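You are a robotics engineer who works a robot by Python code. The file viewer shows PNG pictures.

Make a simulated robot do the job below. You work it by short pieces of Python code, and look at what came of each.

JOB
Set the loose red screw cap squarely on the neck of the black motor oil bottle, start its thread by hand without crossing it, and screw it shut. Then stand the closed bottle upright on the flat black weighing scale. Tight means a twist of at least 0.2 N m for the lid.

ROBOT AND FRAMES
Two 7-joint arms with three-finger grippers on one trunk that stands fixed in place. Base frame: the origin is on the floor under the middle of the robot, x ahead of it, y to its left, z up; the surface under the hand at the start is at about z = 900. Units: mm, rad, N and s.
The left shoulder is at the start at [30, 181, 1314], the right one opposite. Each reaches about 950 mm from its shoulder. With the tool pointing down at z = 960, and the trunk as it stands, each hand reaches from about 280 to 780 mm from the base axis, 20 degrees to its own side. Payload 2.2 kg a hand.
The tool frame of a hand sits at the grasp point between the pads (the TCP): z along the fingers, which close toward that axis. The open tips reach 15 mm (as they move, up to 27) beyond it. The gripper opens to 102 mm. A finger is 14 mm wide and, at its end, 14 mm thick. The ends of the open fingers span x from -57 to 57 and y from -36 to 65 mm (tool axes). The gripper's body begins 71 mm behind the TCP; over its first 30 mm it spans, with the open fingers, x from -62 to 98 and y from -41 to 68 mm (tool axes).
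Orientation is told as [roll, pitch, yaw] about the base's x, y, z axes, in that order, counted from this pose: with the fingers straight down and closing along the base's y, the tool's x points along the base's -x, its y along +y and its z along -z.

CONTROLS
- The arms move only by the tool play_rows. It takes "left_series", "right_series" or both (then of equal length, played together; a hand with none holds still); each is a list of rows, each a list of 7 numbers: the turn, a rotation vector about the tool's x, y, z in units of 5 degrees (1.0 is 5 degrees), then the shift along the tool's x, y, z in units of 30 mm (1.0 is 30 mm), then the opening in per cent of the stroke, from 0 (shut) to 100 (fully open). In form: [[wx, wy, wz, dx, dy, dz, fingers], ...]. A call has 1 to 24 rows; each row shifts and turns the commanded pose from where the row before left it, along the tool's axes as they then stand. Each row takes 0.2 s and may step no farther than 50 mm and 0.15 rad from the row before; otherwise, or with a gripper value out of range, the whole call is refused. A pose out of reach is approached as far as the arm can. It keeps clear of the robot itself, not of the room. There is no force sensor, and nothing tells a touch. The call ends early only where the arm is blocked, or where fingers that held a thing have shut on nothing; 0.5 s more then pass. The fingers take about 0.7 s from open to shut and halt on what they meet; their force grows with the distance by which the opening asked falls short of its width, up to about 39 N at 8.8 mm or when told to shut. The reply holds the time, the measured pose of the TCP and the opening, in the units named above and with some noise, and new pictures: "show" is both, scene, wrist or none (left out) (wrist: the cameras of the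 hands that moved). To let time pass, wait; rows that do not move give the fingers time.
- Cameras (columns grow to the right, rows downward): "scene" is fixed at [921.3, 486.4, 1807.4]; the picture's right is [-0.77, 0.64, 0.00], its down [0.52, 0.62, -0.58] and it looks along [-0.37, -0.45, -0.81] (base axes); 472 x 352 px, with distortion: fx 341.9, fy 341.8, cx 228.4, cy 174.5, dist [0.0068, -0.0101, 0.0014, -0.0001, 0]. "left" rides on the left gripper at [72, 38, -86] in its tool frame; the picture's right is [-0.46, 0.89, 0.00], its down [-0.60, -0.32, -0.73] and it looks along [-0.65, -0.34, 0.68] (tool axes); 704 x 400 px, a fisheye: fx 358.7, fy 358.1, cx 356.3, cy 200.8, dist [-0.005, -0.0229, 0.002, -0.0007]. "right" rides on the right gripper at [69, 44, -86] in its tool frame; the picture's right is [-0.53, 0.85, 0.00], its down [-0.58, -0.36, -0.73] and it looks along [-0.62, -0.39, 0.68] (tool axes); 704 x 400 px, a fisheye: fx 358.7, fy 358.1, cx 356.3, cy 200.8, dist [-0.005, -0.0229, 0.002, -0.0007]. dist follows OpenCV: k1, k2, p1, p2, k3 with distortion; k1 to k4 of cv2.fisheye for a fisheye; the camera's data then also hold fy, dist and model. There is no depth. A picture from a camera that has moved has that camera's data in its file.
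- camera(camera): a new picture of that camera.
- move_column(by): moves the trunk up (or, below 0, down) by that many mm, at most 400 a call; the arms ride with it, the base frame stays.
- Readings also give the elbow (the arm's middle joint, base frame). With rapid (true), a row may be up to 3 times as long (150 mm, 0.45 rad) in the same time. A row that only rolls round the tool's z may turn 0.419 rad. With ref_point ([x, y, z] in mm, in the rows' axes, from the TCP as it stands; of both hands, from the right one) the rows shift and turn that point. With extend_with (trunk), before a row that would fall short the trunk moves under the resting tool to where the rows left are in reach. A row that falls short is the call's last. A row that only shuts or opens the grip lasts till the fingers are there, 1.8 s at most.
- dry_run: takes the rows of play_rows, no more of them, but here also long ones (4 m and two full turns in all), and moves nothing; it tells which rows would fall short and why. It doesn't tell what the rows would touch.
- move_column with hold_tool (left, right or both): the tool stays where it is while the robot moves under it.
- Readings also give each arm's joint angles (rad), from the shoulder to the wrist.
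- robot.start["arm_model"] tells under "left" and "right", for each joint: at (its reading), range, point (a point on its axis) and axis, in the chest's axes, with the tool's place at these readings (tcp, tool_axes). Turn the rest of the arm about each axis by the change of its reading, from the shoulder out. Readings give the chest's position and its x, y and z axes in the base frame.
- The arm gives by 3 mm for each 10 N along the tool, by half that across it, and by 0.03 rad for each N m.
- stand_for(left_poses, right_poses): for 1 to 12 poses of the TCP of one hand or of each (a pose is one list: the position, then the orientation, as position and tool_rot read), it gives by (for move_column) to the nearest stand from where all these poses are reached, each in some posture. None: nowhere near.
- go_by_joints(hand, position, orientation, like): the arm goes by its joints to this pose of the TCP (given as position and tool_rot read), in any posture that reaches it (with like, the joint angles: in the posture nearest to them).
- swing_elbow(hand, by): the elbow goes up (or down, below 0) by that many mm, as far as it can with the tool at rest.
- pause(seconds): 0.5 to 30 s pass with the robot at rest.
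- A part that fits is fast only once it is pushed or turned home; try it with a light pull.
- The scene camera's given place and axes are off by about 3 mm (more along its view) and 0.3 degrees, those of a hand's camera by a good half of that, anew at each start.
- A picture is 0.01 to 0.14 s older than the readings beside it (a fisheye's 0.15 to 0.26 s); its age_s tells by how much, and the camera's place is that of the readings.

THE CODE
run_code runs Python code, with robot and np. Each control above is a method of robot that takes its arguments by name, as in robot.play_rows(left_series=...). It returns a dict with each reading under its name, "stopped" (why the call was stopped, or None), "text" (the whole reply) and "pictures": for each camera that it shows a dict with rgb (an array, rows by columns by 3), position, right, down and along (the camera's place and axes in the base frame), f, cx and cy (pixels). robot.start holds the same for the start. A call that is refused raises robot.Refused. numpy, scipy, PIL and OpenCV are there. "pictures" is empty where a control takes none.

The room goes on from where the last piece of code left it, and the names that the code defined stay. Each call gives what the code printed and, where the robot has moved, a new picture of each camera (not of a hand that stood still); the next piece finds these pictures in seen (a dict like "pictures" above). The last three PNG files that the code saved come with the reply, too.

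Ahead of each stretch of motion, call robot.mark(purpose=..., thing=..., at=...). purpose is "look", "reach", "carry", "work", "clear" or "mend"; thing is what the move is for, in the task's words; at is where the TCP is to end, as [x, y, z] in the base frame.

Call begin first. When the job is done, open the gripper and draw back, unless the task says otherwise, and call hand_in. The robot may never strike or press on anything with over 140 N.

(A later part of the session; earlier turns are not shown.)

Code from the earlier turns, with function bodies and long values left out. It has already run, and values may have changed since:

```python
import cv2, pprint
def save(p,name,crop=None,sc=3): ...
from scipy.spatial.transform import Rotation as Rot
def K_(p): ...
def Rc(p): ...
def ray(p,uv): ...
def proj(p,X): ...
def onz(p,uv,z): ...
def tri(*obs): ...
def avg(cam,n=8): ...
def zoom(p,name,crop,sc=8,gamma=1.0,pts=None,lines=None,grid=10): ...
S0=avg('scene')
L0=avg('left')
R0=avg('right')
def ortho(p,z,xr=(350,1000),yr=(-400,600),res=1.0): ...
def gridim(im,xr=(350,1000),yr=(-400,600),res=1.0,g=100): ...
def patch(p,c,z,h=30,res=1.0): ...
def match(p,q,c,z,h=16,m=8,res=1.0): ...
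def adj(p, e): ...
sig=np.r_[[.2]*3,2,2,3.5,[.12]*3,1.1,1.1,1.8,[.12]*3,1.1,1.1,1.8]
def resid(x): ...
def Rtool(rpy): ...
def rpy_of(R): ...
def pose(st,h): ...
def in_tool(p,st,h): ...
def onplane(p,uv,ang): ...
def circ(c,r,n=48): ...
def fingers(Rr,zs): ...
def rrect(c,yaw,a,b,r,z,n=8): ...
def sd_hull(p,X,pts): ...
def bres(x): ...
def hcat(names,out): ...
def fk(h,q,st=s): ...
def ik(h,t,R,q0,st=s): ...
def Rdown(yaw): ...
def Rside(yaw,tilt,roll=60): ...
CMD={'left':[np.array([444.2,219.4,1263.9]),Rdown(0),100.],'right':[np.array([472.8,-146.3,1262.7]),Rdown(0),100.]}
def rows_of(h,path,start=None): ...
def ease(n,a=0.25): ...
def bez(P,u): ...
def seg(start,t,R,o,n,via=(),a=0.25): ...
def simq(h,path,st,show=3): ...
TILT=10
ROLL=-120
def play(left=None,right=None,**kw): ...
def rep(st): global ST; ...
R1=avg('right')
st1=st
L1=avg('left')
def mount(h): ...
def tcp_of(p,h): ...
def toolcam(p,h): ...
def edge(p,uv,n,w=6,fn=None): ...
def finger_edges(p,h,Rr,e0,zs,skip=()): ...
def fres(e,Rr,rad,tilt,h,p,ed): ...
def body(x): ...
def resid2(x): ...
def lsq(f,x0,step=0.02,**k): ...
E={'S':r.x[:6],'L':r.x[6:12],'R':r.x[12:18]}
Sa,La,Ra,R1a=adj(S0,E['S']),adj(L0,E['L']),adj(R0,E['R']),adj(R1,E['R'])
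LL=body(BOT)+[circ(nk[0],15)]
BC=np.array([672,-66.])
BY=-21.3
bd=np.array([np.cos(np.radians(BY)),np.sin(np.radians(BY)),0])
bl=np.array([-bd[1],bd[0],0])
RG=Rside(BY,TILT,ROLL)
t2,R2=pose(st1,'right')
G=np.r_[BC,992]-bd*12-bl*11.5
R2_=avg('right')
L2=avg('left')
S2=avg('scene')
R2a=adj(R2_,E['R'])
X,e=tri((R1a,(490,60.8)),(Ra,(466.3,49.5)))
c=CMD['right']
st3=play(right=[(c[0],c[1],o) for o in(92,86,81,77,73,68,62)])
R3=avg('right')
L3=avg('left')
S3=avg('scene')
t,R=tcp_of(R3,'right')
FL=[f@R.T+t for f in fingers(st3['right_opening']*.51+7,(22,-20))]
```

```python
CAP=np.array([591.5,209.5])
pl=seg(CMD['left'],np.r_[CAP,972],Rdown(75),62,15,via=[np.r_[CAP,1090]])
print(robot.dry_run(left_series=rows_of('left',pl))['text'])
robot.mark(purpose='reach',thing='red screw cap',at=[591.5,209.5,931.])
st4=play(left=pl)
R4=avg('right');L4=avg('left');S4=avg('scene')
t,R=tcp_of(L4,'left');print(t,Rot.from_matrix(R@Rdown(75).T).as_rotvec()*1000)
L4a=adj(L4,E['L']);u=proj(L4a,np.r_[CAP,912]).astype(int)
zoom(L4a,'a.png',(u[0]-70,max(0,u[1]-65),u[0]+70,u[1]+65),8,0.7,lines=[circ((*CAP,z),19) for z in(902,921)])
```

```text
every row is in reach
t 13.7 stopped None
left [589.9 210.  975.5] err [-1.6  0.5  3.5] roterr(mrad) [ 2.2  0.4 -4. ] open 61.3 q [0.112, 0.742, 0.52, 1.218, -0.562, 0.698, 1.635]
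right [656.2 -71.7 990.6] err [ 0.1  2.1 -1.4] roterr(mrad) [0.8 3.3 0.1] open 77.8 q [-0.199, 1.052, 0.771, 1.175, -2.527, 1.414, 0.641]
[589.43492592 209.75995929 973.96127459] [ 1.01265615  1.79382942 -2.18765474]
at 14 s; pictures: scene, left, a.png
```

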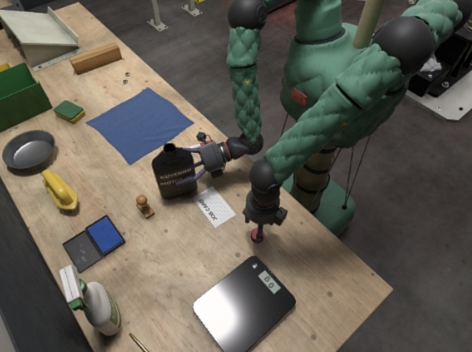

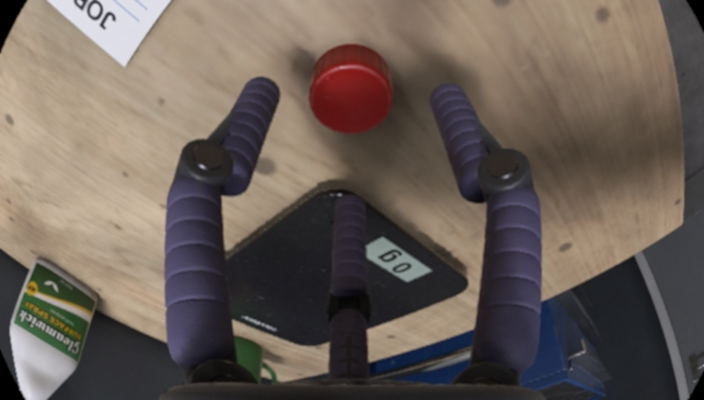

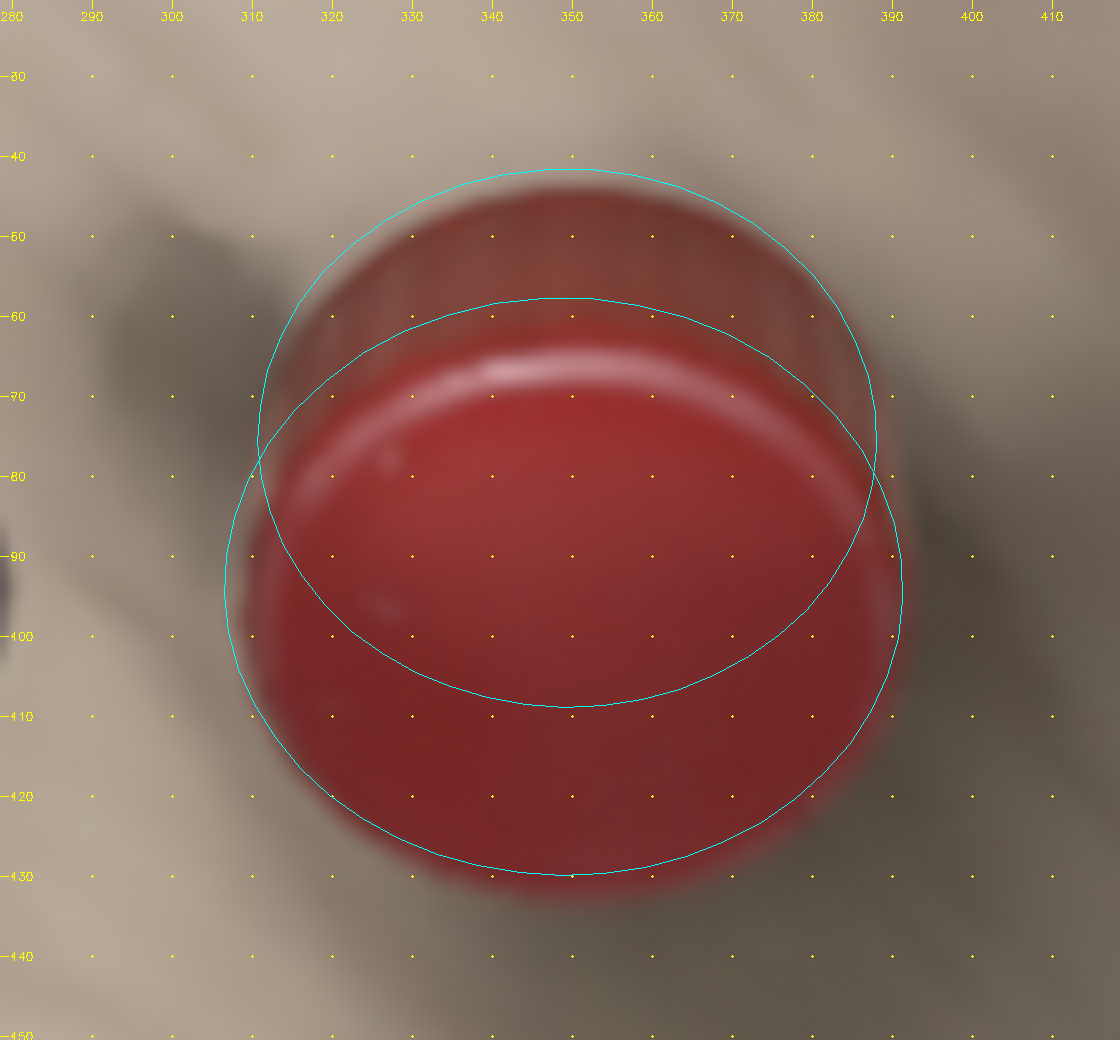

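```python
V={'S0':(S0,'S'),'L0':(L0,'L'),'R0':(R0,'R'),'R1':(R1,'R'),'L1':(L1,'L'),'L2':(L2,'L'),'L3':(L3,'L'),'L4':(L4,'L')}
def A(k): return adj(V[k][0],E[V[k][1]]+PV.get(k,0))
PV={}
spots2=[(664,215),(775,28),(535,69),(489,179),(490,105),(659,488),(814,159),(750,180),(742,143),(872,-158),(907,31),(502,221),(455,261),(549,449),(636,143),(773,477),(683,-129),(661,111),(586,116)]
OB=[]
def addmatches(a,b,th=.93):
    p,q=A(a),A(b)
    for c in spots2:
        c=(c[0]+2,c[1]);r=match(p,q,c,902,h=11,m=6)
        if r and r[1]>th and r[2]>.01:
            OB.append((a,proj(p,[*c,902]),b,proj(q,[c[0]+r[0][0],c[1]+r[0][1],902]),c[1] in(111,116)));print(a,b,c,r[0].round(1),round(r[1],2))
for a,b in(('S0','L0'),('S0','R0'),('L0','R0'),('L4','S0'),('L4','L0'),('L1','L0'),('L2','L0'),('L3','L0')): addmatches(a,b)
def capmodel(c):
    x,y,z0,hh,r=c[:5];return [circ((x,y,z0),r),circ((x,y,z0+hh-2),r),circ((x,y,z0+hh-.6),r-.6),circ((x,y,z0+hh),r-2)]
def outline(p,X,n=36,w=5,fn=None):
    h=cv2.convexHull(proj(p,X).astype(np.float32))[:,0].astype(float);c=h.mean(0);h=np.r_[h,h[:1]]
    L=np.r_[0,np.cumsum(np.linalg.norm(np.diff(h,axis=0),axis=1))];at=lambda s_:np.array([np.interp(s_%L[-1],L,h[:,0]),np.interp(s_%L[-1],L,h[:,1])]);out=[]
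    for s_ in np.linspace(0,L[-1],n,endpoint=False):
        u=at(s_);t=at(s_+1)-at(s_-1);nn=np.array([-t[1],t[0]])/np.linalg.norm(t);nn*=np.sign(nn@(u-c))
        out.append(edge(p,u,nn,w,fn)[0])
    return np.array(out)
CS={k:outline(A(k),np.concatenate(capmodel([592.5,210,902,19,19])),24,w,fn=lambda v:v[:,1]) for k,w in(('S0',2),('L0',3),('L4',5))}
hv=[k for k in V if k[0]!='S']
def unpack(x):
    E={'S':x[:6],'L':x[6:12],'R':x[12:18]};PV={k:x[26+6*i:32+6*i] for i,k in enumerate(hv)}
    return E,PV,{k:adj(V[k][0],E[V[k][1]]+PV.get(k,0)) for k in V}
def resid3(x):
    E,PV,C=unpack(x);out=[x[:18]/sig,[(x[9]-1.25)/.3,(x[15]-1.5)/.3,(x[17]-x[11]-3.9)/.7,(x[16]-x[10]-.5)/1,x[19]/3,x[24]/.5,x[25]]]
    out+=[v/[.05,.05,.05,.6,.6,.6] for v in PV.values()]
    for a,ua,b,ub,card in OB:
        z=x[18]+card*x[19];out.append((onz(C[a],ua,z)-onz(C[b],ub,z))[:2]/(1.5 if card else .3))
    X=np.concatenate(capmodel([x[20],x[21],x[18],x[22],x[23]]))
    for k in CS: out.append((sd_hull(C[k],X,CS[k])+x[24])/.5)
    return np.concatenate(out)
r=lsq(resid3,np.r_[E['S'],E['L'],E['R'],902,0,592,210,19,19,0,0,np.zeros(6*len(hv))],loss='soft_l1',max_nfev=15)
print(r.x[:26].round(2),r.sd[:26].round(2),r.x[26:].reshape(-1,6).round(2),r.fun.std(),sep='\n')
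E,PV,C=unpack(r.x);ZT=r.x[18];CAPM=[r.x[20],r.x[21],ZT,r.x[22],r.x[23]]
zoom(C['L4'],'a.png',(290,25,410,145),7,0.7,lines=capmodel(CAPM),pts=CS['L4'])
zoom(adj(toolcam(L4,'left'),E['L']),'b.png',(170,60,550,320),4,0.6,grid=0,lines=fingers(61.3*.51+7,(26,-10)))
```

```text
S0 L0 (666, 215) [-0.8  0. ] 0.99
S0 L0 (777, 28) [-0.7 -0.2] 0.99
S0 L0 (537, 69) [-0.2  0. ] 0.99
S0 L0 (491, 179) [-0.1  0.4] 0.98
S0 L0 (492, 105) [-0.2 -0.1] 0.99
S0 L0 (661, 488) [-0.2 -0.4] 0.99
S0 L0 (816, 159) [-0.3  0.3] 0.99
S0 L0 (744, 143) [-0.5 -0.3] 0.97
S0 L0 (909, 31) [-0.2 -0.1] 0.97
S0 L0 (638, 143) [-0.3 -0.3] 0.94
S0 L0 (663, 111) [ 2.2 -0.2] 0.99
S0 L0 (588, 116) [ 1.6 -0.3] 0.99
S0 R0 (816, 159) [-0.3  0.1] 0.99
S0 R0 (752, 180) [-0.2 -0. ] 0.94
S0 R0 (744, 143) [-0.4 -0.5] 0.95
S0 R0 (874, -158) [-0.3 -0.2] 0.99
S0 R0 (663, 111) [1.8 1.3] 0.99
L0 R0 (816, 159) [-0.1 -0.1] 0.99
L0 R0 (752, 180) [ 0.4 -0.5] 0.95
L0 R0 (744, 143) [-0.1 -0.2] 0.98
L0 R0 (663, 111) [-0.4  1.4] 0.99
L4 S0 (816, 159) [ 2.6 -2.1] 0.99
L4 S0 (744, 143) [ 1.8 -1.9] 0.95
L4 S0 (909, 31) [ 4.7 -4. ] 0.97
L4 S0 (551, 449) [-0.5  0.2] 0.99
L4 S0 (663, 111) [-2.  -2.2] 0.98
L4 L0 (816, 159) [ 2.4 -1.9] 0.99
L4 L0 (744, 143) [ 1.5 -2.2] 0.96
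L4 L0 (909, 31) [ 5.  -4.1] 0.97
L4 L0 (638, 143) [-0.  -1.9] 0.97
L4 L0 (775, 477) [0.4 1. ] 0.99
L4 L0 (663, 111) [ 0.3 -2.2] 0.98
L1 L0 (666, 215) [-1.7  0.7] 0.99
L1 L0 (777, 28) [-1.8  0.5] 0.99
L1 L0 (537, 69) [-1.8  1. ] 0.98
L1 L0 (491, 179) [-1.5  0.7] 0.99
L1 L0 (492, 105) [-1.6  0.7] 0.99
L1 L0 (661, 488) [-1.7  0.5] 0.99
L1 L0 (816, 159) [-1.6  0.5] 0.99
L1 L0 (752, 180) [-1.7  1. ] 0.97
L1 L0 (744, 143) [-1.5  0.4] 0.98
L1 L0 (874, -158) [-1.2 -0.5] 0.99
L1 L0 (909, 31) [-1.2  0.3] 0.98
L1 L0 (638, 143) [-1.5  0.5] 0.98
L1 L0 (775, 477) [-1.7  0.5] 1.0
L1 L0 (588, 116) [-1.3  0.3] 0.99
L2 L0 (666, 215) [-1.6  0.8] 0.99
L2 L0 (777, 28) [-1.6  0.6] 0.99
L2 L0 (537, 69) [-1.4  0.9] 0.98
L2 L0 (491, 179) [-1.5  0.8] 0.99
L2 L0 (492, 105) [-1.5  0.7] 0.99
L2 L0 (661, 488) [-1.6  0.7] 0.99
L2 L0 (816, 159) [-1.5  0.8] 0.99
L2 L0 (752, 180) [-1.6  1.1] 0.97
L2 L0 (744, 143) [-1.4  0.7] 0.99
L2 L0 (874, -158) [-1.3 -0.5] 0.99
L2 L0 (909, 31) [-1.1  0.5] 0.98
L2 L0 (638, 143) [-1.3  0.7] 0.99
L2 L0 (775, 477) [-1.7  0.6] 1.0
L2 L0 (588, 116) [-1.5  0.2] 0.99
L3 L0 (666, 215) [-1.7  0.7] 0.99
L3 L0 (777, 28) [-1.7  0.4] 0.99
L3 L0 (537, 69) [-1.4  0.7] 0.98
L3 L0 (491, 179) [-1.5  0.7] 0.99
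L3 L0 (492, 105) [-1.6  0.5] 0.99
L3 L0 (661, 488) [-1.7  0.5] 0.99
L3 L0 (816, 159) [-1.5  0.6] 0.99
L3 L0 (752, 180) [-1.7  0.8] 0.97
L3 L0 (744, 143) [-1.5  0.5] 0.98
L3 L0 (874, -158) [-1.3 -0.6] 0.99
L3 L0 (909, 31) [-1.1  0.2] 0.98
L3 L0 (638, 143) [-1.5  0.5] 0.98
L3 L0 (775, 477) [-1.8  0.5] 1.0
L3 L0 (588, 116) [-1.3  0.4] 0.99
[ -0.23  -0.32   0.02   0.26   1.4    0.07   0.03   0.12   0.15   1.27   1.62  -0.85   0.05   0.01   0.03   1.4    1.91   3.62 901.71   0.12 592.35 210.21
  19.5   19.4    0.09   0.  ]
[0.1  0.1  0.09 1.66 1.89 2.25 0.05 0.09 0.09 0.28 1.47 1.29 0.09 0.1  0.08 0.32 1.57 1.49 2.25 1.19 0.76 0.6  0.72 0.25 0.14 1.  ]
[[-0.    0.04  0.04 -0.09  0.57  1.05]
 [ 0.01  0.    0.01  0.04 -0.01  0.04]
 [ 0.   -0.    0.    0.   -0.   -0.  ]
 [ 0.02  0.    0.01  0.06 -0.22 -0.36]
 [ 0.02  0.01  0.01  0.11 -0.21 -0.31]
 [ 0.02  0.    0.    0.06 -0.2  -0.34]
 [-0.08 -0.19 -0.08  0.03 -0.04 -0.71]]
1.3096955488811457
at 14 s; pictures: a.png, b.png
```

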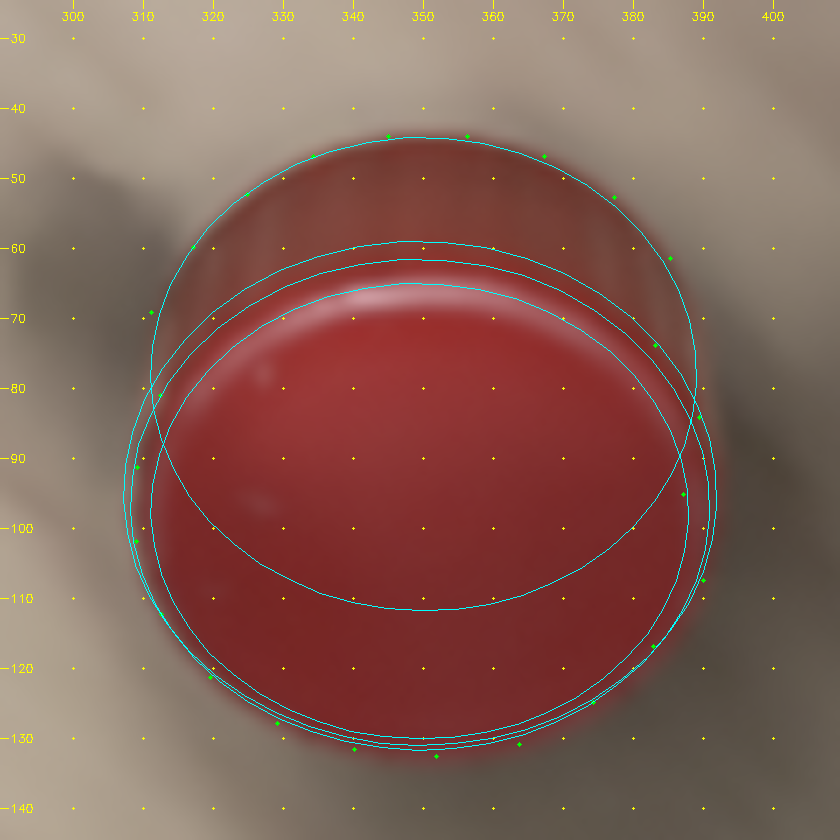

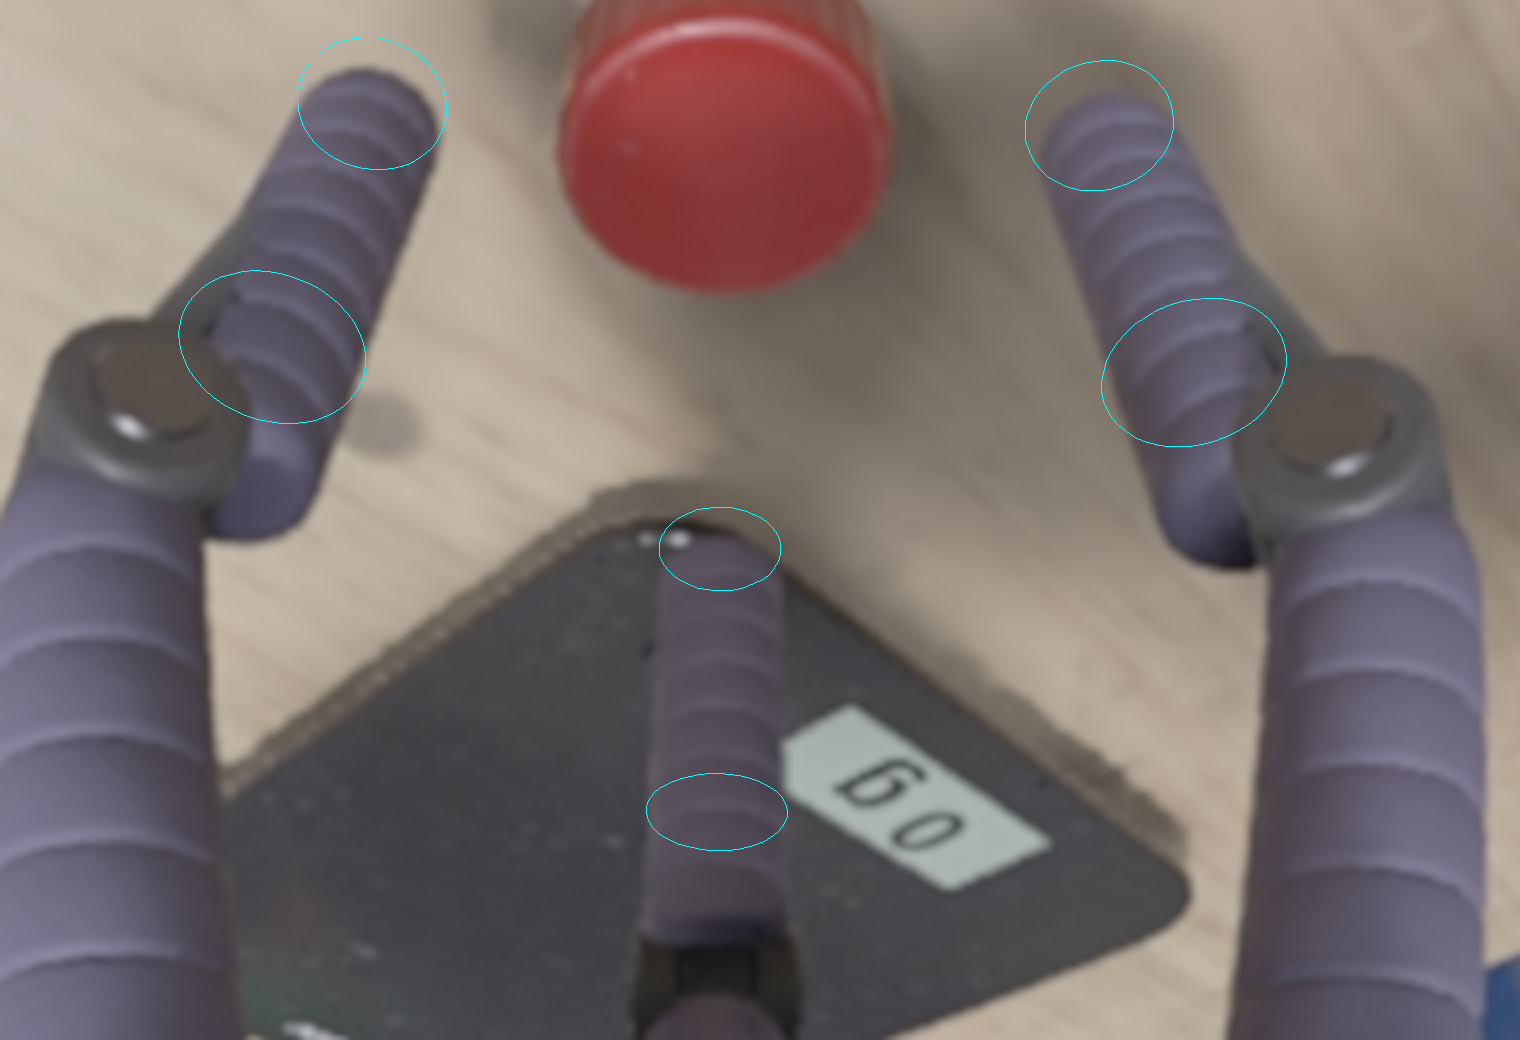

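```python
t,R=tcp_of(L4,'left')
CMD['left']=[t+[0,0,.5],R,62.]
GC=np.array([592.5,209.9,931.5])
robot.mark(purpose='reach',thing='red screw cap',at=GC.tolist())
st5=play(left=seg(CMD['left'],GC,Rdown(75),52,5,via=[GC+[0,0,25]]))
L5=avg('left');V['L5']=(L5,'L')
t,R=tcp_of(L5,'left');print(t,Rot.from_matrix(R@Rdown(75).T).as_rotvec()*1000)
def capT(c):
    # cap in the tool frame: x,y, z of its top, tilt about x,y (deg)
    Rr=Rot.from_rotvec(np.radians([c[3],c[4],0])).as_matrix()
    return [(m*[1,1,-1])@Rr.T+c[:3] for m in capmodel([0,0,-CAPM[3],CAPM[3],CAPM[4]])]
zoom(A('L5'),'a.png',(250,50,450,230),5,0.7,lines=capmodel(CAPM))
zoom(adj(toolcam(L5,'left'),E['L']),'b.png',(250,50,450,230),5,0.7,lines=capT(np.array([0,0,10.3,0,0]))[::3]+fingers(st5['left_opening']*.51+7,(23,)))
```

```text
t 15.1 stopped None
left [593.5 208.6 932.2] err [ 1.  -1.3  0.7] roterr(mrad) [-6.3 -0.4  5. ] open 51.2 q [0.138, 0.84, 0.525, 1.147, -0.576, 0.658, 1.641]
right [656.2 -71.7 990.6] err [ 0.1  2.1 -1.4] roterr(mrad) [ 1.2  5.  -0.9] open 77.8 q [-0.199, 1.052, 0.771, 1.176, -2.527, 1.414, 0.641]
[594.37048958 208.63313616 930.40132805] [-8.17033671  0.18040543  6.21878328]
at 15 s; pictures: scene, left, a.png, b.png
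```

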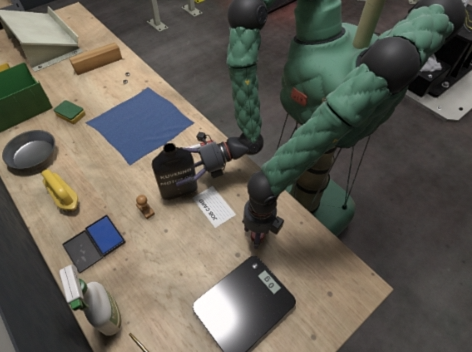

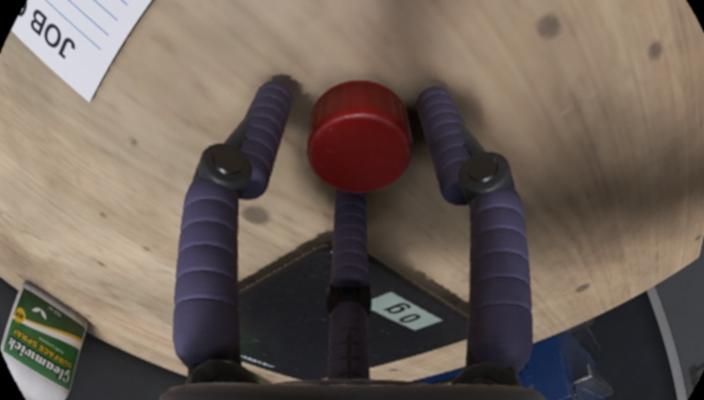

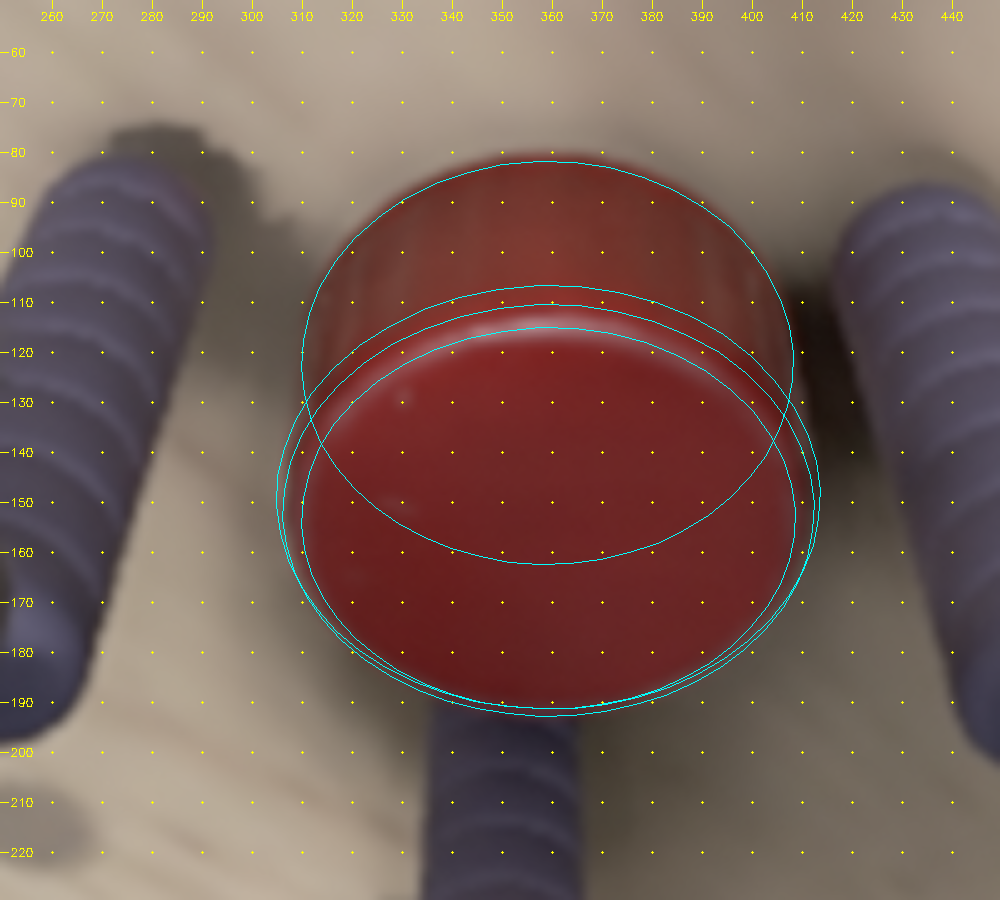

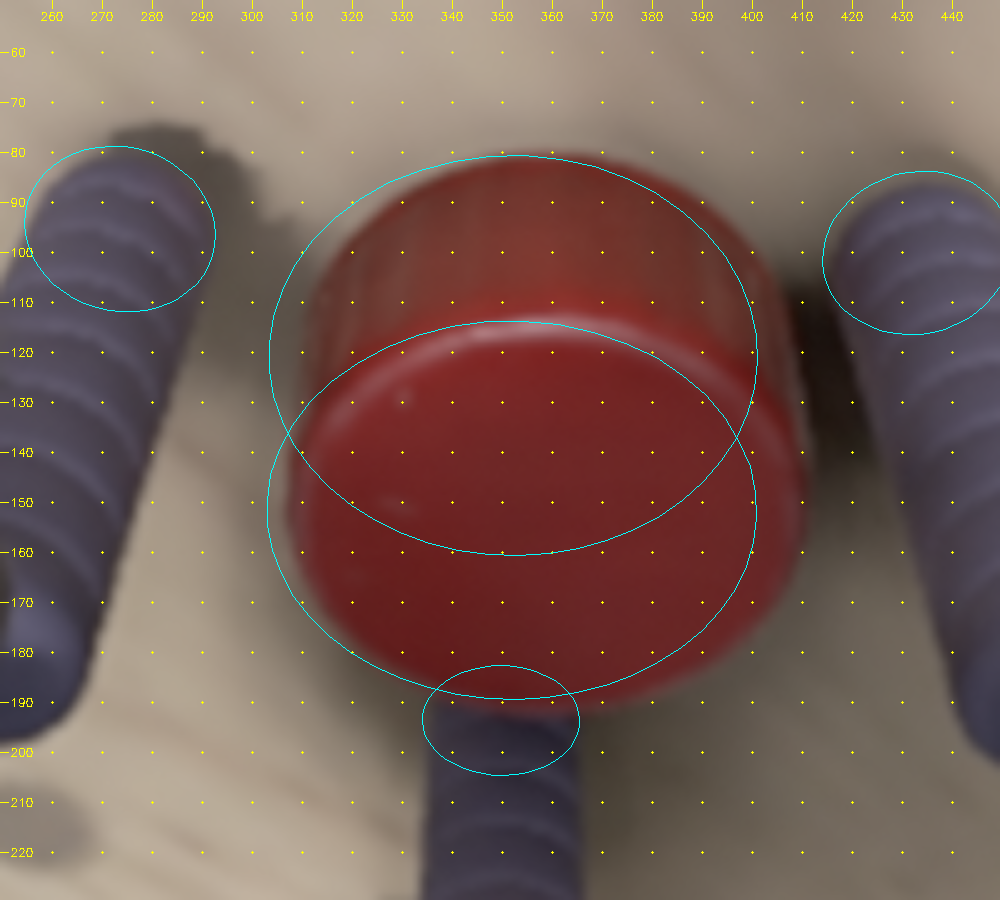

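```python
c=CMD['left']
tt=c[0]+[-1.6,1.0,0.2];RR=Rot.from_rotvec([0.004,0,0]).as_matrix()@c[1]
st6=play(left=[(tt,RR,o) for o in(47,43,39,35,31,27)])
L6=avg('left');V['L6']=(L6,'L')
t,R=tcp_of(L6,'left');print(t,Rot.from_matrix(R@Rdown(75).T).as_rotvec()*1000)
zoom(A('L6'),'a.png',(250,50,450,230),5,0.7,lines=capmodel(CAPM)[::3])
zoom(adj(toolcam(L6,'left'),E['L']),'b.png',(250,50,450,230),5,0.7,lines=capT(np.array([0,0,10.3,0,0]))[::3])
```

```text
t 17.3 stopped None
left [590.9 208.9 932.1] err [ 0.  -2.   0.4] roterr(mrad) [-8.4 -0.9  5. ] open 35.5 q [0.138, 0.831, 0.531, 1.155, -0.586, 0.654, 1.651]
right [656.2 -71.7 990.6] err [ 0.1  2.1 -1.4] roterr(mrad) [0.8 3.3 0.1] open 77.8 q [-0.199, 1.052, 0.771, 1.176, -2.527, 1.414, 0.641]
[591.66003261 209.26974228 931.06394249] [-3.71065247  2.05553435  5.34936002]
at 17 s; pictures: scene, left, a.png, b.png
```

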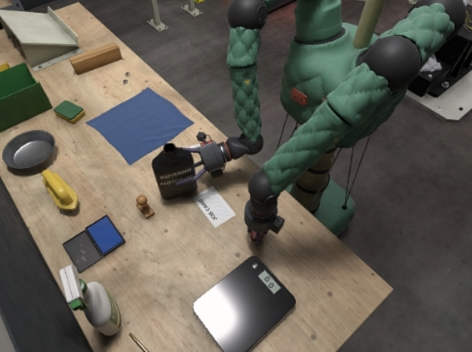

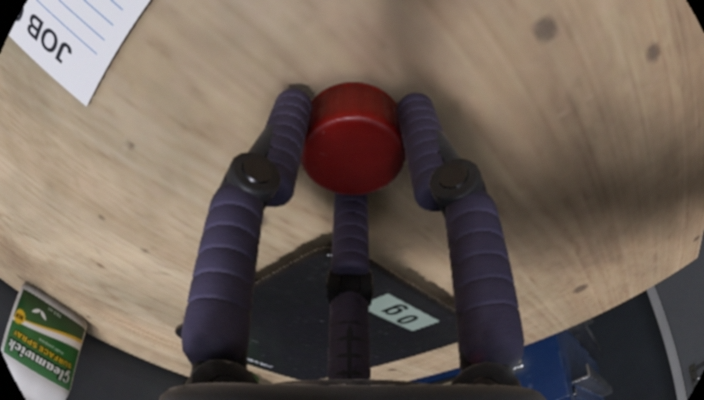

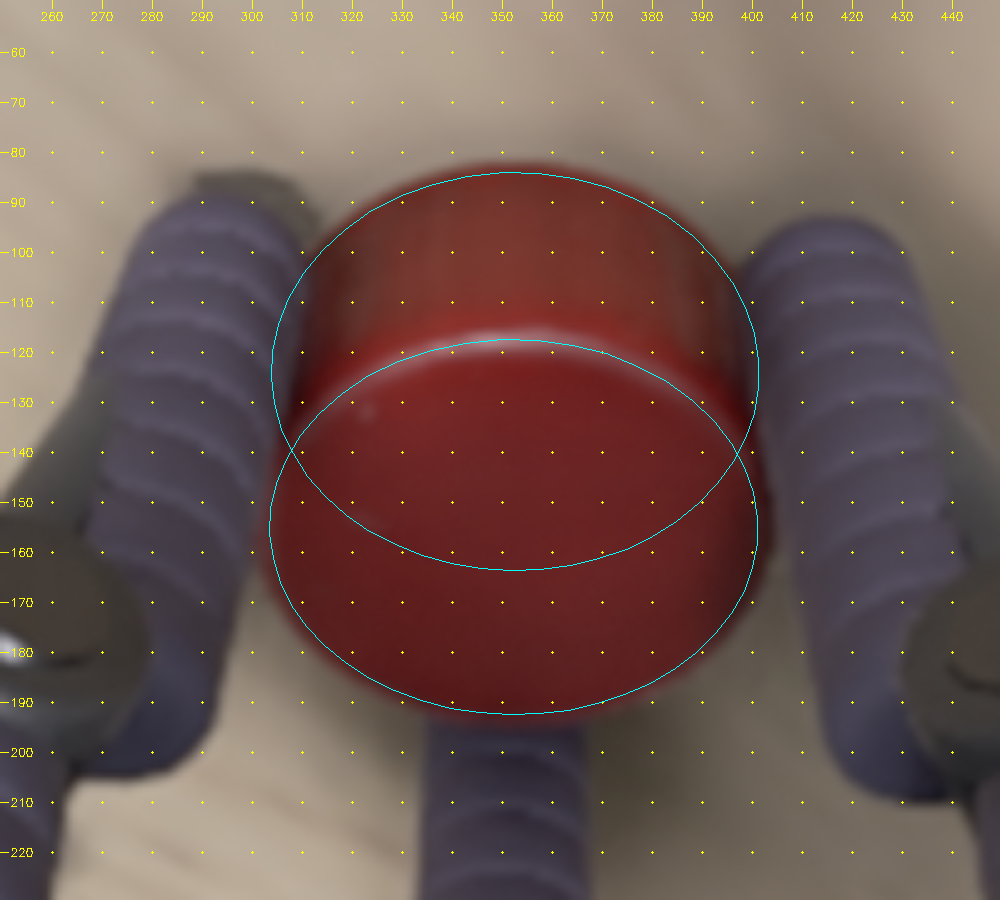

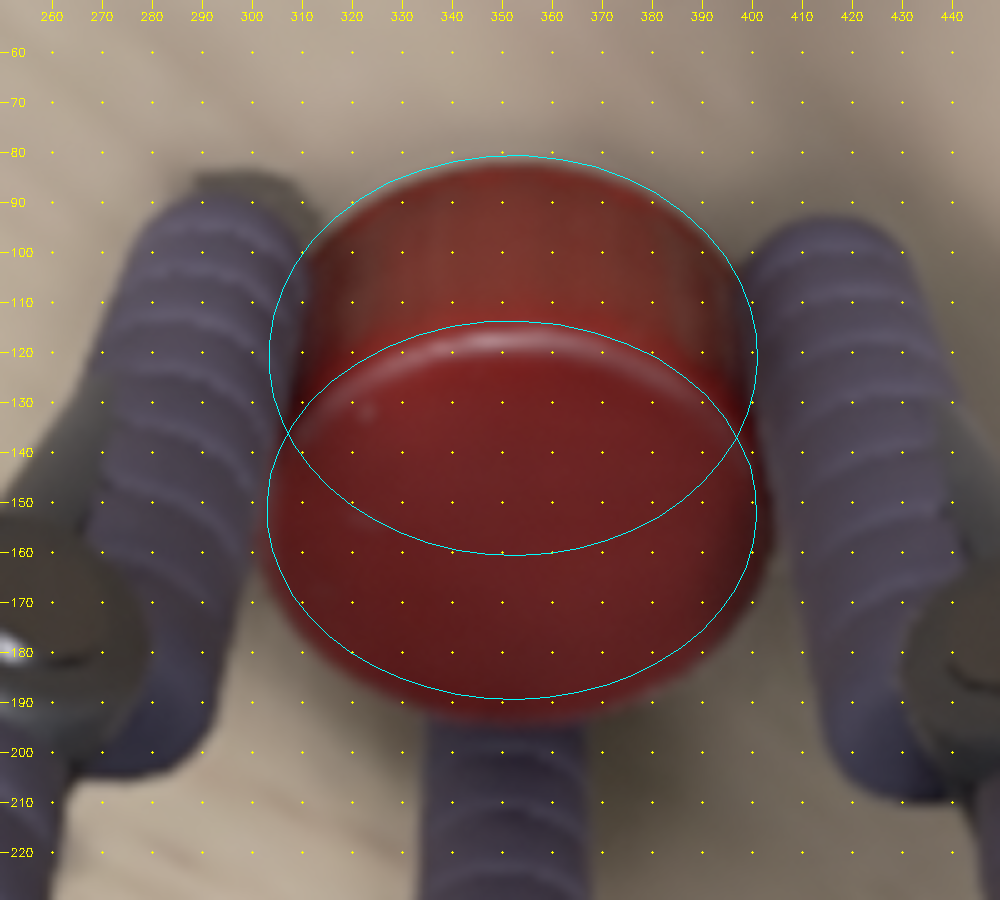

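```python
V['R4']=(R4,'R');V['S3']=(S3,'S')
print(tri((A('S3'),(169.6,147.2)),(A('L3'),(248.8,279.8)),(A('R4'),(77,218))))
NK=np.array([671.5,-65.5,1110])
pl=seg(CMD['left'],NK+[0,0,54],Rdown(133),27,19,via=[CMD['left'][0]+[0,0,230],[645,25,1215]])
print(np.array([p[0] for p in pl]).round())
print(robot.dry_run(left_series=rows_of('left',pl))['text'])
robot.mark(purpose='carry',thing='red screw cap',at=(NK+[0,0,20]).tolist())
st7=play(left=pl);print(st7['text'])
R7=avg('right');L7=avg('left');S7=avg('scene');V.update(R7=(R7,'R'),L7=(L7,'L'),S7=(S7,'S'))
t,R=tcp_of(L7,'left');print(t,Rot.from_matrix(R@Rdown(133).T).as_rotvec()*1000)
CL=[m@R.T+t for m in capT(np.array([0,0,9.5,0,0]))[::3]]+[circ(NK,15)]
zoom(A('L7'),'a.png',(270,30,440,210),6,0.5,lines=CL)
zoom(A('R7'),'b.png',(0,150,150,300),7,0.6,lines=CL)
zoom(A('S7'),'c.png',(130,90,210,170),10,0.6,lines=CL)
```

```text
(array([ 672.7,  -65.3, 1109.2]), [array([-0.5,  0.1]), array([-0.9,  0. ]), array([1.4, 3.4])])
[[ 591.  211.  935.]
 [ 591.  211.  945.]
 [ 591.  210.  961.]
 [ 592.  207.  984.]
 [ 594.  202. 1013.]
 [ 596.  193. 1043.]
 [ 600.  181. 1072.]
 [ 604.  165. 1098.]
 [ 610.  145. 1122.]
 [ 617.  123. 1142.]
 [ 624.   97. 1159.]
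 [ 632.   70. 1171.]
 [ 641.   41. 1179.]
 [ 649.   11. 1182.]
 [ 657.  -18. 1180.]
 [ 664.  -39. 1175.]
 [ 668.  -54. 1170.]
 [ 671.  -63. 1166.]
 [ 672.  -66. 1164.]]
every row is in reach
t 22.4 stopped None
left [ 672.3  -69.4 1163.2] err [ 0.8 -3.9 -0.8] roterr(mrad) [-6.5 -3.3  4.7] open 35.5 q [-0.389, 1.082, 0.239, 0.668, -0.332, 1.297, 2.826]
right [655.7 -72.9 990.4] err [-0.4  0.9 -1.6] roterr(mrad) [0.8 3.3 0.1] open 77.8 q [-0.199, 1.052, 0.771, 1.176, -2.527, 1.414, 0.641]
t: 22.4
left_position: [672.3, -69.4, 1163.2]
left_tool_rot: [0.002, 0.007, 2.326]
left_opening: 35.5
left_joint angles: [-0.389, 1.082, 0.239, 0.668, -0.332, 1.297, 2.826]
left_elbow: [356.7, 88.4, 1452.2]
right_position: [655.7, -72.9, 990.4]
right_tool_rot: [-1.366, 0.515, 1.301]
right_opening: 77.8
right_joint angles: [-0.199, 1.052, 0.771, 1.176, -2.527, 1.414, 0.641]
right_elbow: [358.7, -123.8, 1345.7]
left joints allow a turn about the tool's z of: [5.76, -0.175]
trunk travel left (down, up): [-398.0, 142.0]
chest position: [4.5, -1.0, 1313.0]
chest axes: [[1.0, 0.0, -0.0042], [0.0, 1.0, 0.0003], [0.0042, -0.0003, 1.0]]
[ 672.00635214  -68.35741424 1162.72697598] [-9.22862768 -2.30488573  3.8670161 ]
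at 22 s; pictures: scene, left, a.png, b.png, c.png
```

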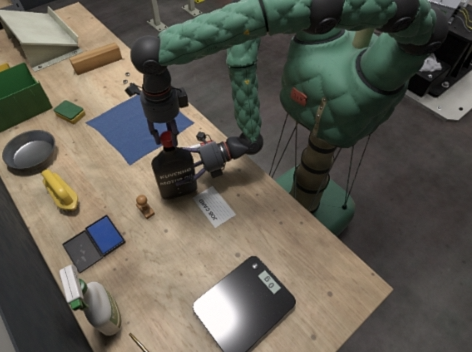

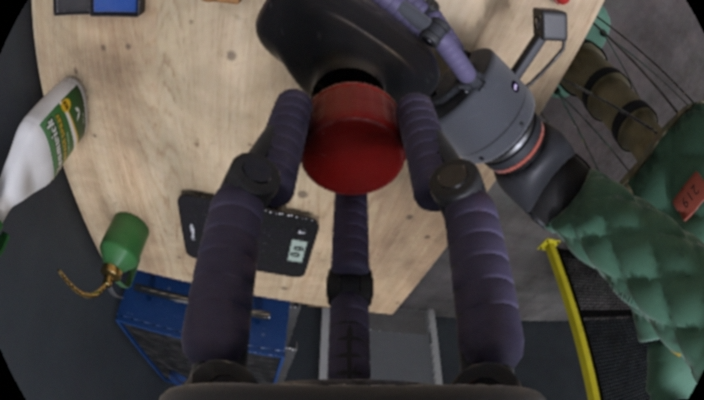

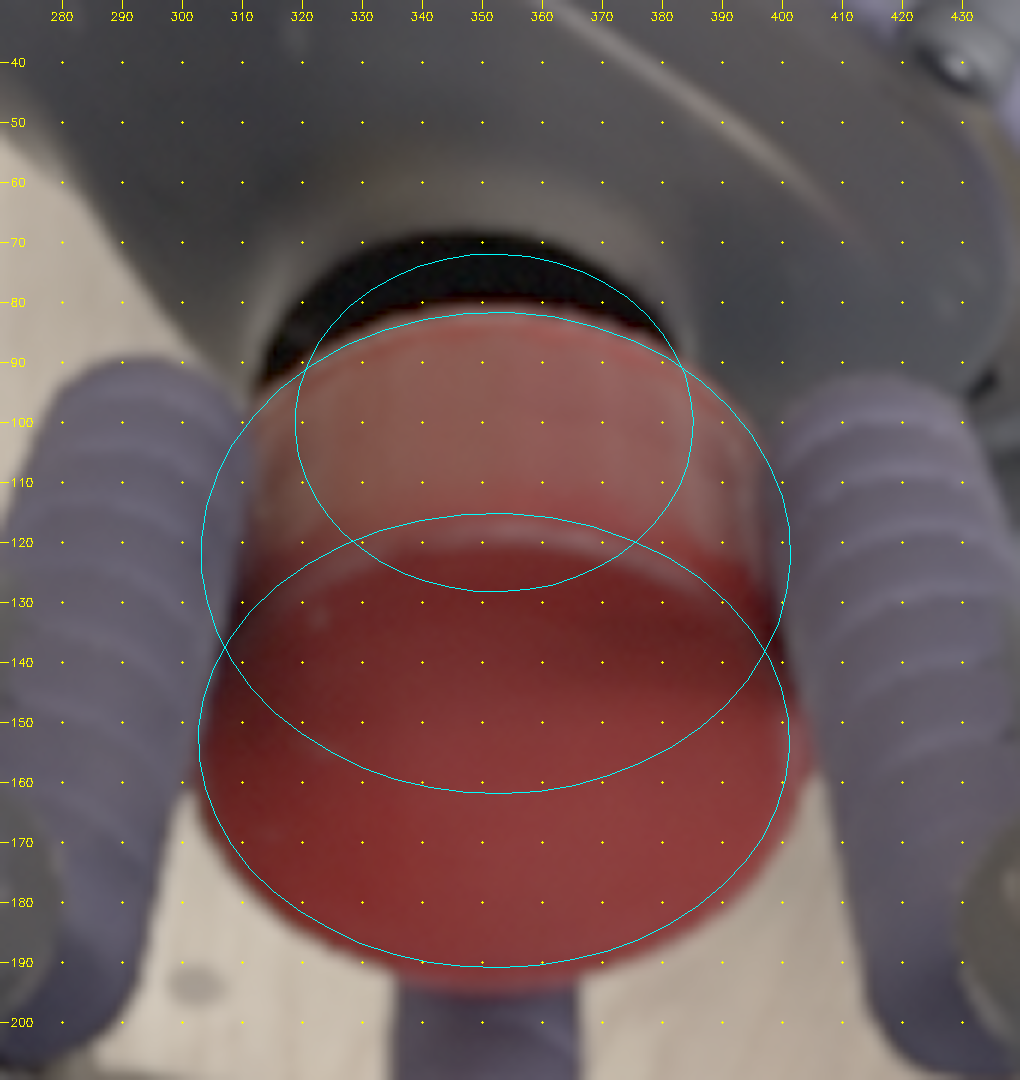

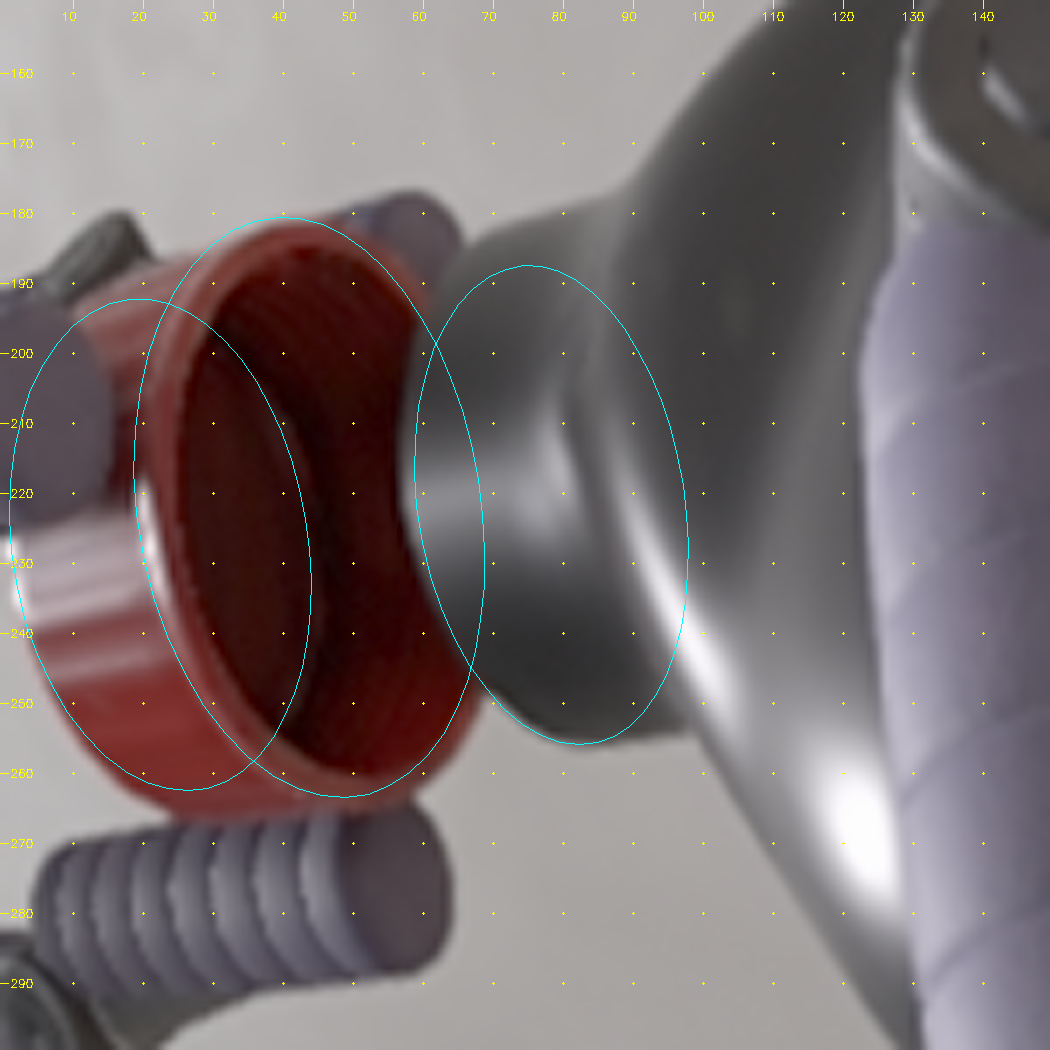

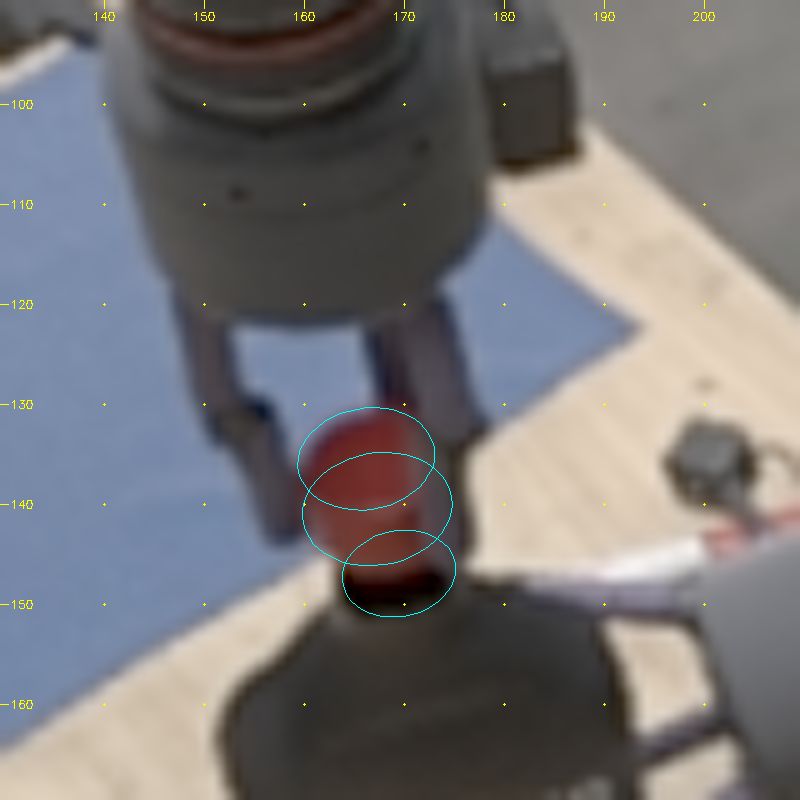

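```python
def snap(p,pts,c,w=2.5,fn=None):
    out=[]
    for u in pts:
        u=np.array(u,float);n=u[:2]-c if len(u)==2 else u[2:];n=n/np.linalg.norm(n);out.append(edge(p,u[:2],n,w,fn)[0])
    return np.array(out)
def gam(p):
    q=dict(p);q['flt']=255*(p['flt']/255)**.8;return q
eLn=snap(L7,[(314,89),(317.5,83),(322,77.5),(328,73),(335,70),(342,68.6),(349,68.2),(356,68.7),(363,70.4),(370,73.7),(376,78),(380.5,83)],np.array([349,100]))
eLc=snap(L7,[(316,92),(324,86),(333,82.3),(342,80.6),(352,80),(362,80.6),(371,82.5),(379,86),(304,168),(311,178.5),(320,186),(330,191.5),(342,194.7),(352,195.5),(361,194.7),(373,192),(384,186),(394,177),(401,167)],np.array([352,140]),3)
eRn=snap(R7,[(83,178.8,-.2,-1),(78,180,-.2,-1),(73,181.3,-.2,-1),(68,183.5),(60,197),(58,204),(57.2,212),(57.5,220),(59.5,228),(62.5,237),(66.5,244.5),(72,251.5),(77,254.7),(82,256.2),(88,255.8,.1,1),(94,255,.1,1)],np.array([78,219]))
eRi=snap(R7,[(45,184.6),(38,186.5),(32,192),(27.5,200),(25,210),(25,220),(26.5,230),(29.5,240),(34.5,249),(41,256),(48,259.8),(54,260),(60,257.3),(52,186.7),(57,191.5)],np.array([45,222]),2)
eRo=snap(R7,[(22,187.5,-.3,-1),(30,184.7,-.3,-1),(38,182,-.3,-1),(44,180.8,0,-1),(67,253),(63.5,258.5),(60,262),(45,265,.1,1),(35,266.3,.1,1),(27,267,0,1),(20,265,-.5,1),(13,259,-1,1),(7,250.5,-1,.6),(3,243,-1,.5)],np.array([45,222]),2)
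def neckm(n):
    x,y,z,r=n[:4];return [circ((x,y,z),r-.5,72),circ((x,y,z-.7),r,72),circ((x,y,z-16),r,72)]
def capw(c,r,ri,hh):
    Rr=Rot.from_rotvec(np.radians([c[3],c[4],0])).as_matrix()
    return [m@Rr.T+c[:3] for m in capmodel([0,0,0,hh,r])+[circ((0,0,0),ri)]]
t7,Rt7=tcp_of(L7,'left');cb=t7+Rt7@[0,0,29];tl7=np.degrees(Rot.from_matrix(Rt7@Rdown(133).T).as_rotvec()[:2])
def f7(x,free=2.):
    n=x[:4];c=x[4:9];r,ri,hh=x[9:12];pL=adj(A('L7'),x[12:18]);pR=adj(A('R7'),x[18:24]);rd=x[24]
    N=neckm(n);Cw=capw(c,r,ri,hh);X=np.concatenate(Cw[:4])
    return np.r_[sd_hull(pL,circ(n[:3],rd,72),eLn)/.3,sd_hull(pL,X,eLc)/.5,sd_hull(pR,np.concatenate(N),eRn)/.3,sd_hull(pR,Cw[4],eRi)/.4,sd_hull(pR,X,eRo)/.4,
      x[12:24]/np.tile([.2,.2,.2,1.5,1.5,1.5],2),(c[3:5]-tl7)/free,(r-19.5)/.4,(hh-19.5)/.7,(n[3]-rd-.5)/.5]
for free in(2,.3):
    r=lsq(lambda x:f7(x,free),np.r_[NK,16,cb,tl7,19.5,17.5,19.5,np.zeros(12),16],loss='soft_l1');print(r.x.round(2),r.sd[:12].round(2),r.fun.round(1),sep='\n');print('neck - cap',(r.x[:3]-r.x[4:7]).round(2),'tilt',r.x[7:9],tl7)
x=r.x;X7=x.copy();CL=neckm(x[:4])[:1]+capw(x[4:9],*x[9:12])
zoom(adj(A('L7'),x[12:18]),'a.png',(290,50,420,210),6,0.5,lines=CL,pts=np.r_[eLn,eLc],grid=0)
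zoom(adj(A('R7'),x[18:24]),'b.png',(0,165,120,285),8,0.6,lines=CL+neckm(x[:4])[2:],pts=np.r_[eRn,eRi,eRo],grid=0)
```

```text
[ 673.57  -66.26 1112.     16.76  672.26  -68.03 1132.51    0.18   -0.78   19.53   17.76   20.99   -0.01    0.      0.     -0.2    -0.1     0.4     0.01
   -0.07   -0.04   -0.35   -0.12   -0.26   16.74]
[1.23 1.23 1.16 0.14 1.21 1.23 1.18 0.52 0.61 0.17 0.16 0.39]
[ 0.9  0.2 -0.4 -1.7 -0.7 -0.   0.6 -0.1  0.   0.3 -0.  -0.  -0.  -0.3 -0.3 -0.3  0.5  0.8  0.  -0.2  1.3  0.9  0.5  0.  -1.5 -1.8 -1.3 -0.1  0.2  0.2  0.8
 -0.2  0.4  0.2  0.1 -0.2  0.1  0.1 -0.8  0.2  0.1 -0.6  0.6 -0.2  0.2 -0.2 -0.  -0.4  0.2  0.1 -0.2 -0.6 -0.1  0.5  0.1 -0.2  0.5  0.2 -0.1 -0.4  0.1  0.6
 -2.6  1.7 -0.4 -0.3 -0.1 -0.2 -0.6  0.9 -1.2  0.4  0.5  0.4  0.1 -0.7 -0.   0.   0.  -0.1 -0.1  0.3  0.1 -0.4 -0.2 -0.2 -0.1 -0.2  0.4 -0.3  0.1  2.1 -1. ]
neck - cap [  1.31   1.78 -20.51] tilt [ 0.17938461 -0.78211714] [-0.52876142 -0.13206022]
[ 673.65  -66.19 1111.97   16.77  672.25  -67.99 1132.31   -0.36   -0.22   19.5    17.72   21.21   -0.01   -0.      0.     -0.28   -0.07    0.43    0.03
   -0.02   -0.08   -0.34   -0.15   -0.36   16.73]
[1.24 1.24 1.16 0.14 1.23 1.24 1.17 0.3  0.29 0.16 0.15 0.36]
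[ 0.9  0.2 -0.4 -1.7 -0.7 -0.   0.7 -0.1  0.1  0.3 -0.  -0.  -0.1 -0.3 -0.2 -0.2  0.5  0.8 -0.  -0.3  1.4  0.9  0.4 -0.1 -1.6 -1.8 -1.3  0.   0.4  0.1  0.6
 -0.2  0.4  0.3  0.1 -0.2  0.1  0.1 -0.8  0.2  0.2 -0.6  0.6 -0.2  0.2 -0.3 -0.  -0.6  0.   0.1  0.1 -0.3  0.2  0.8  0.2 -0.2  0.3 -0.2 -0.4 -0.3  0.1  0.9
 -3.2  1.3 -0.5 -0.4  0.4  0.  -0.5  0.8 -1.1  0.4  0.4  0.3  0.1 -0.6 -0.1 -0.   0.  -0.2 -0.   0.3  0.1 -0.1 -0.4 -0.2 -0.1 -0.2  0.6 -0.3 -0.   2.4 -0.9]
neck - cap [  1.4    1.81 -20.34] tilt [-0.36164562 -0.22285879] [-0.52876142 -0.13206022]
at 22 s; pictures: a.png, b.png
```

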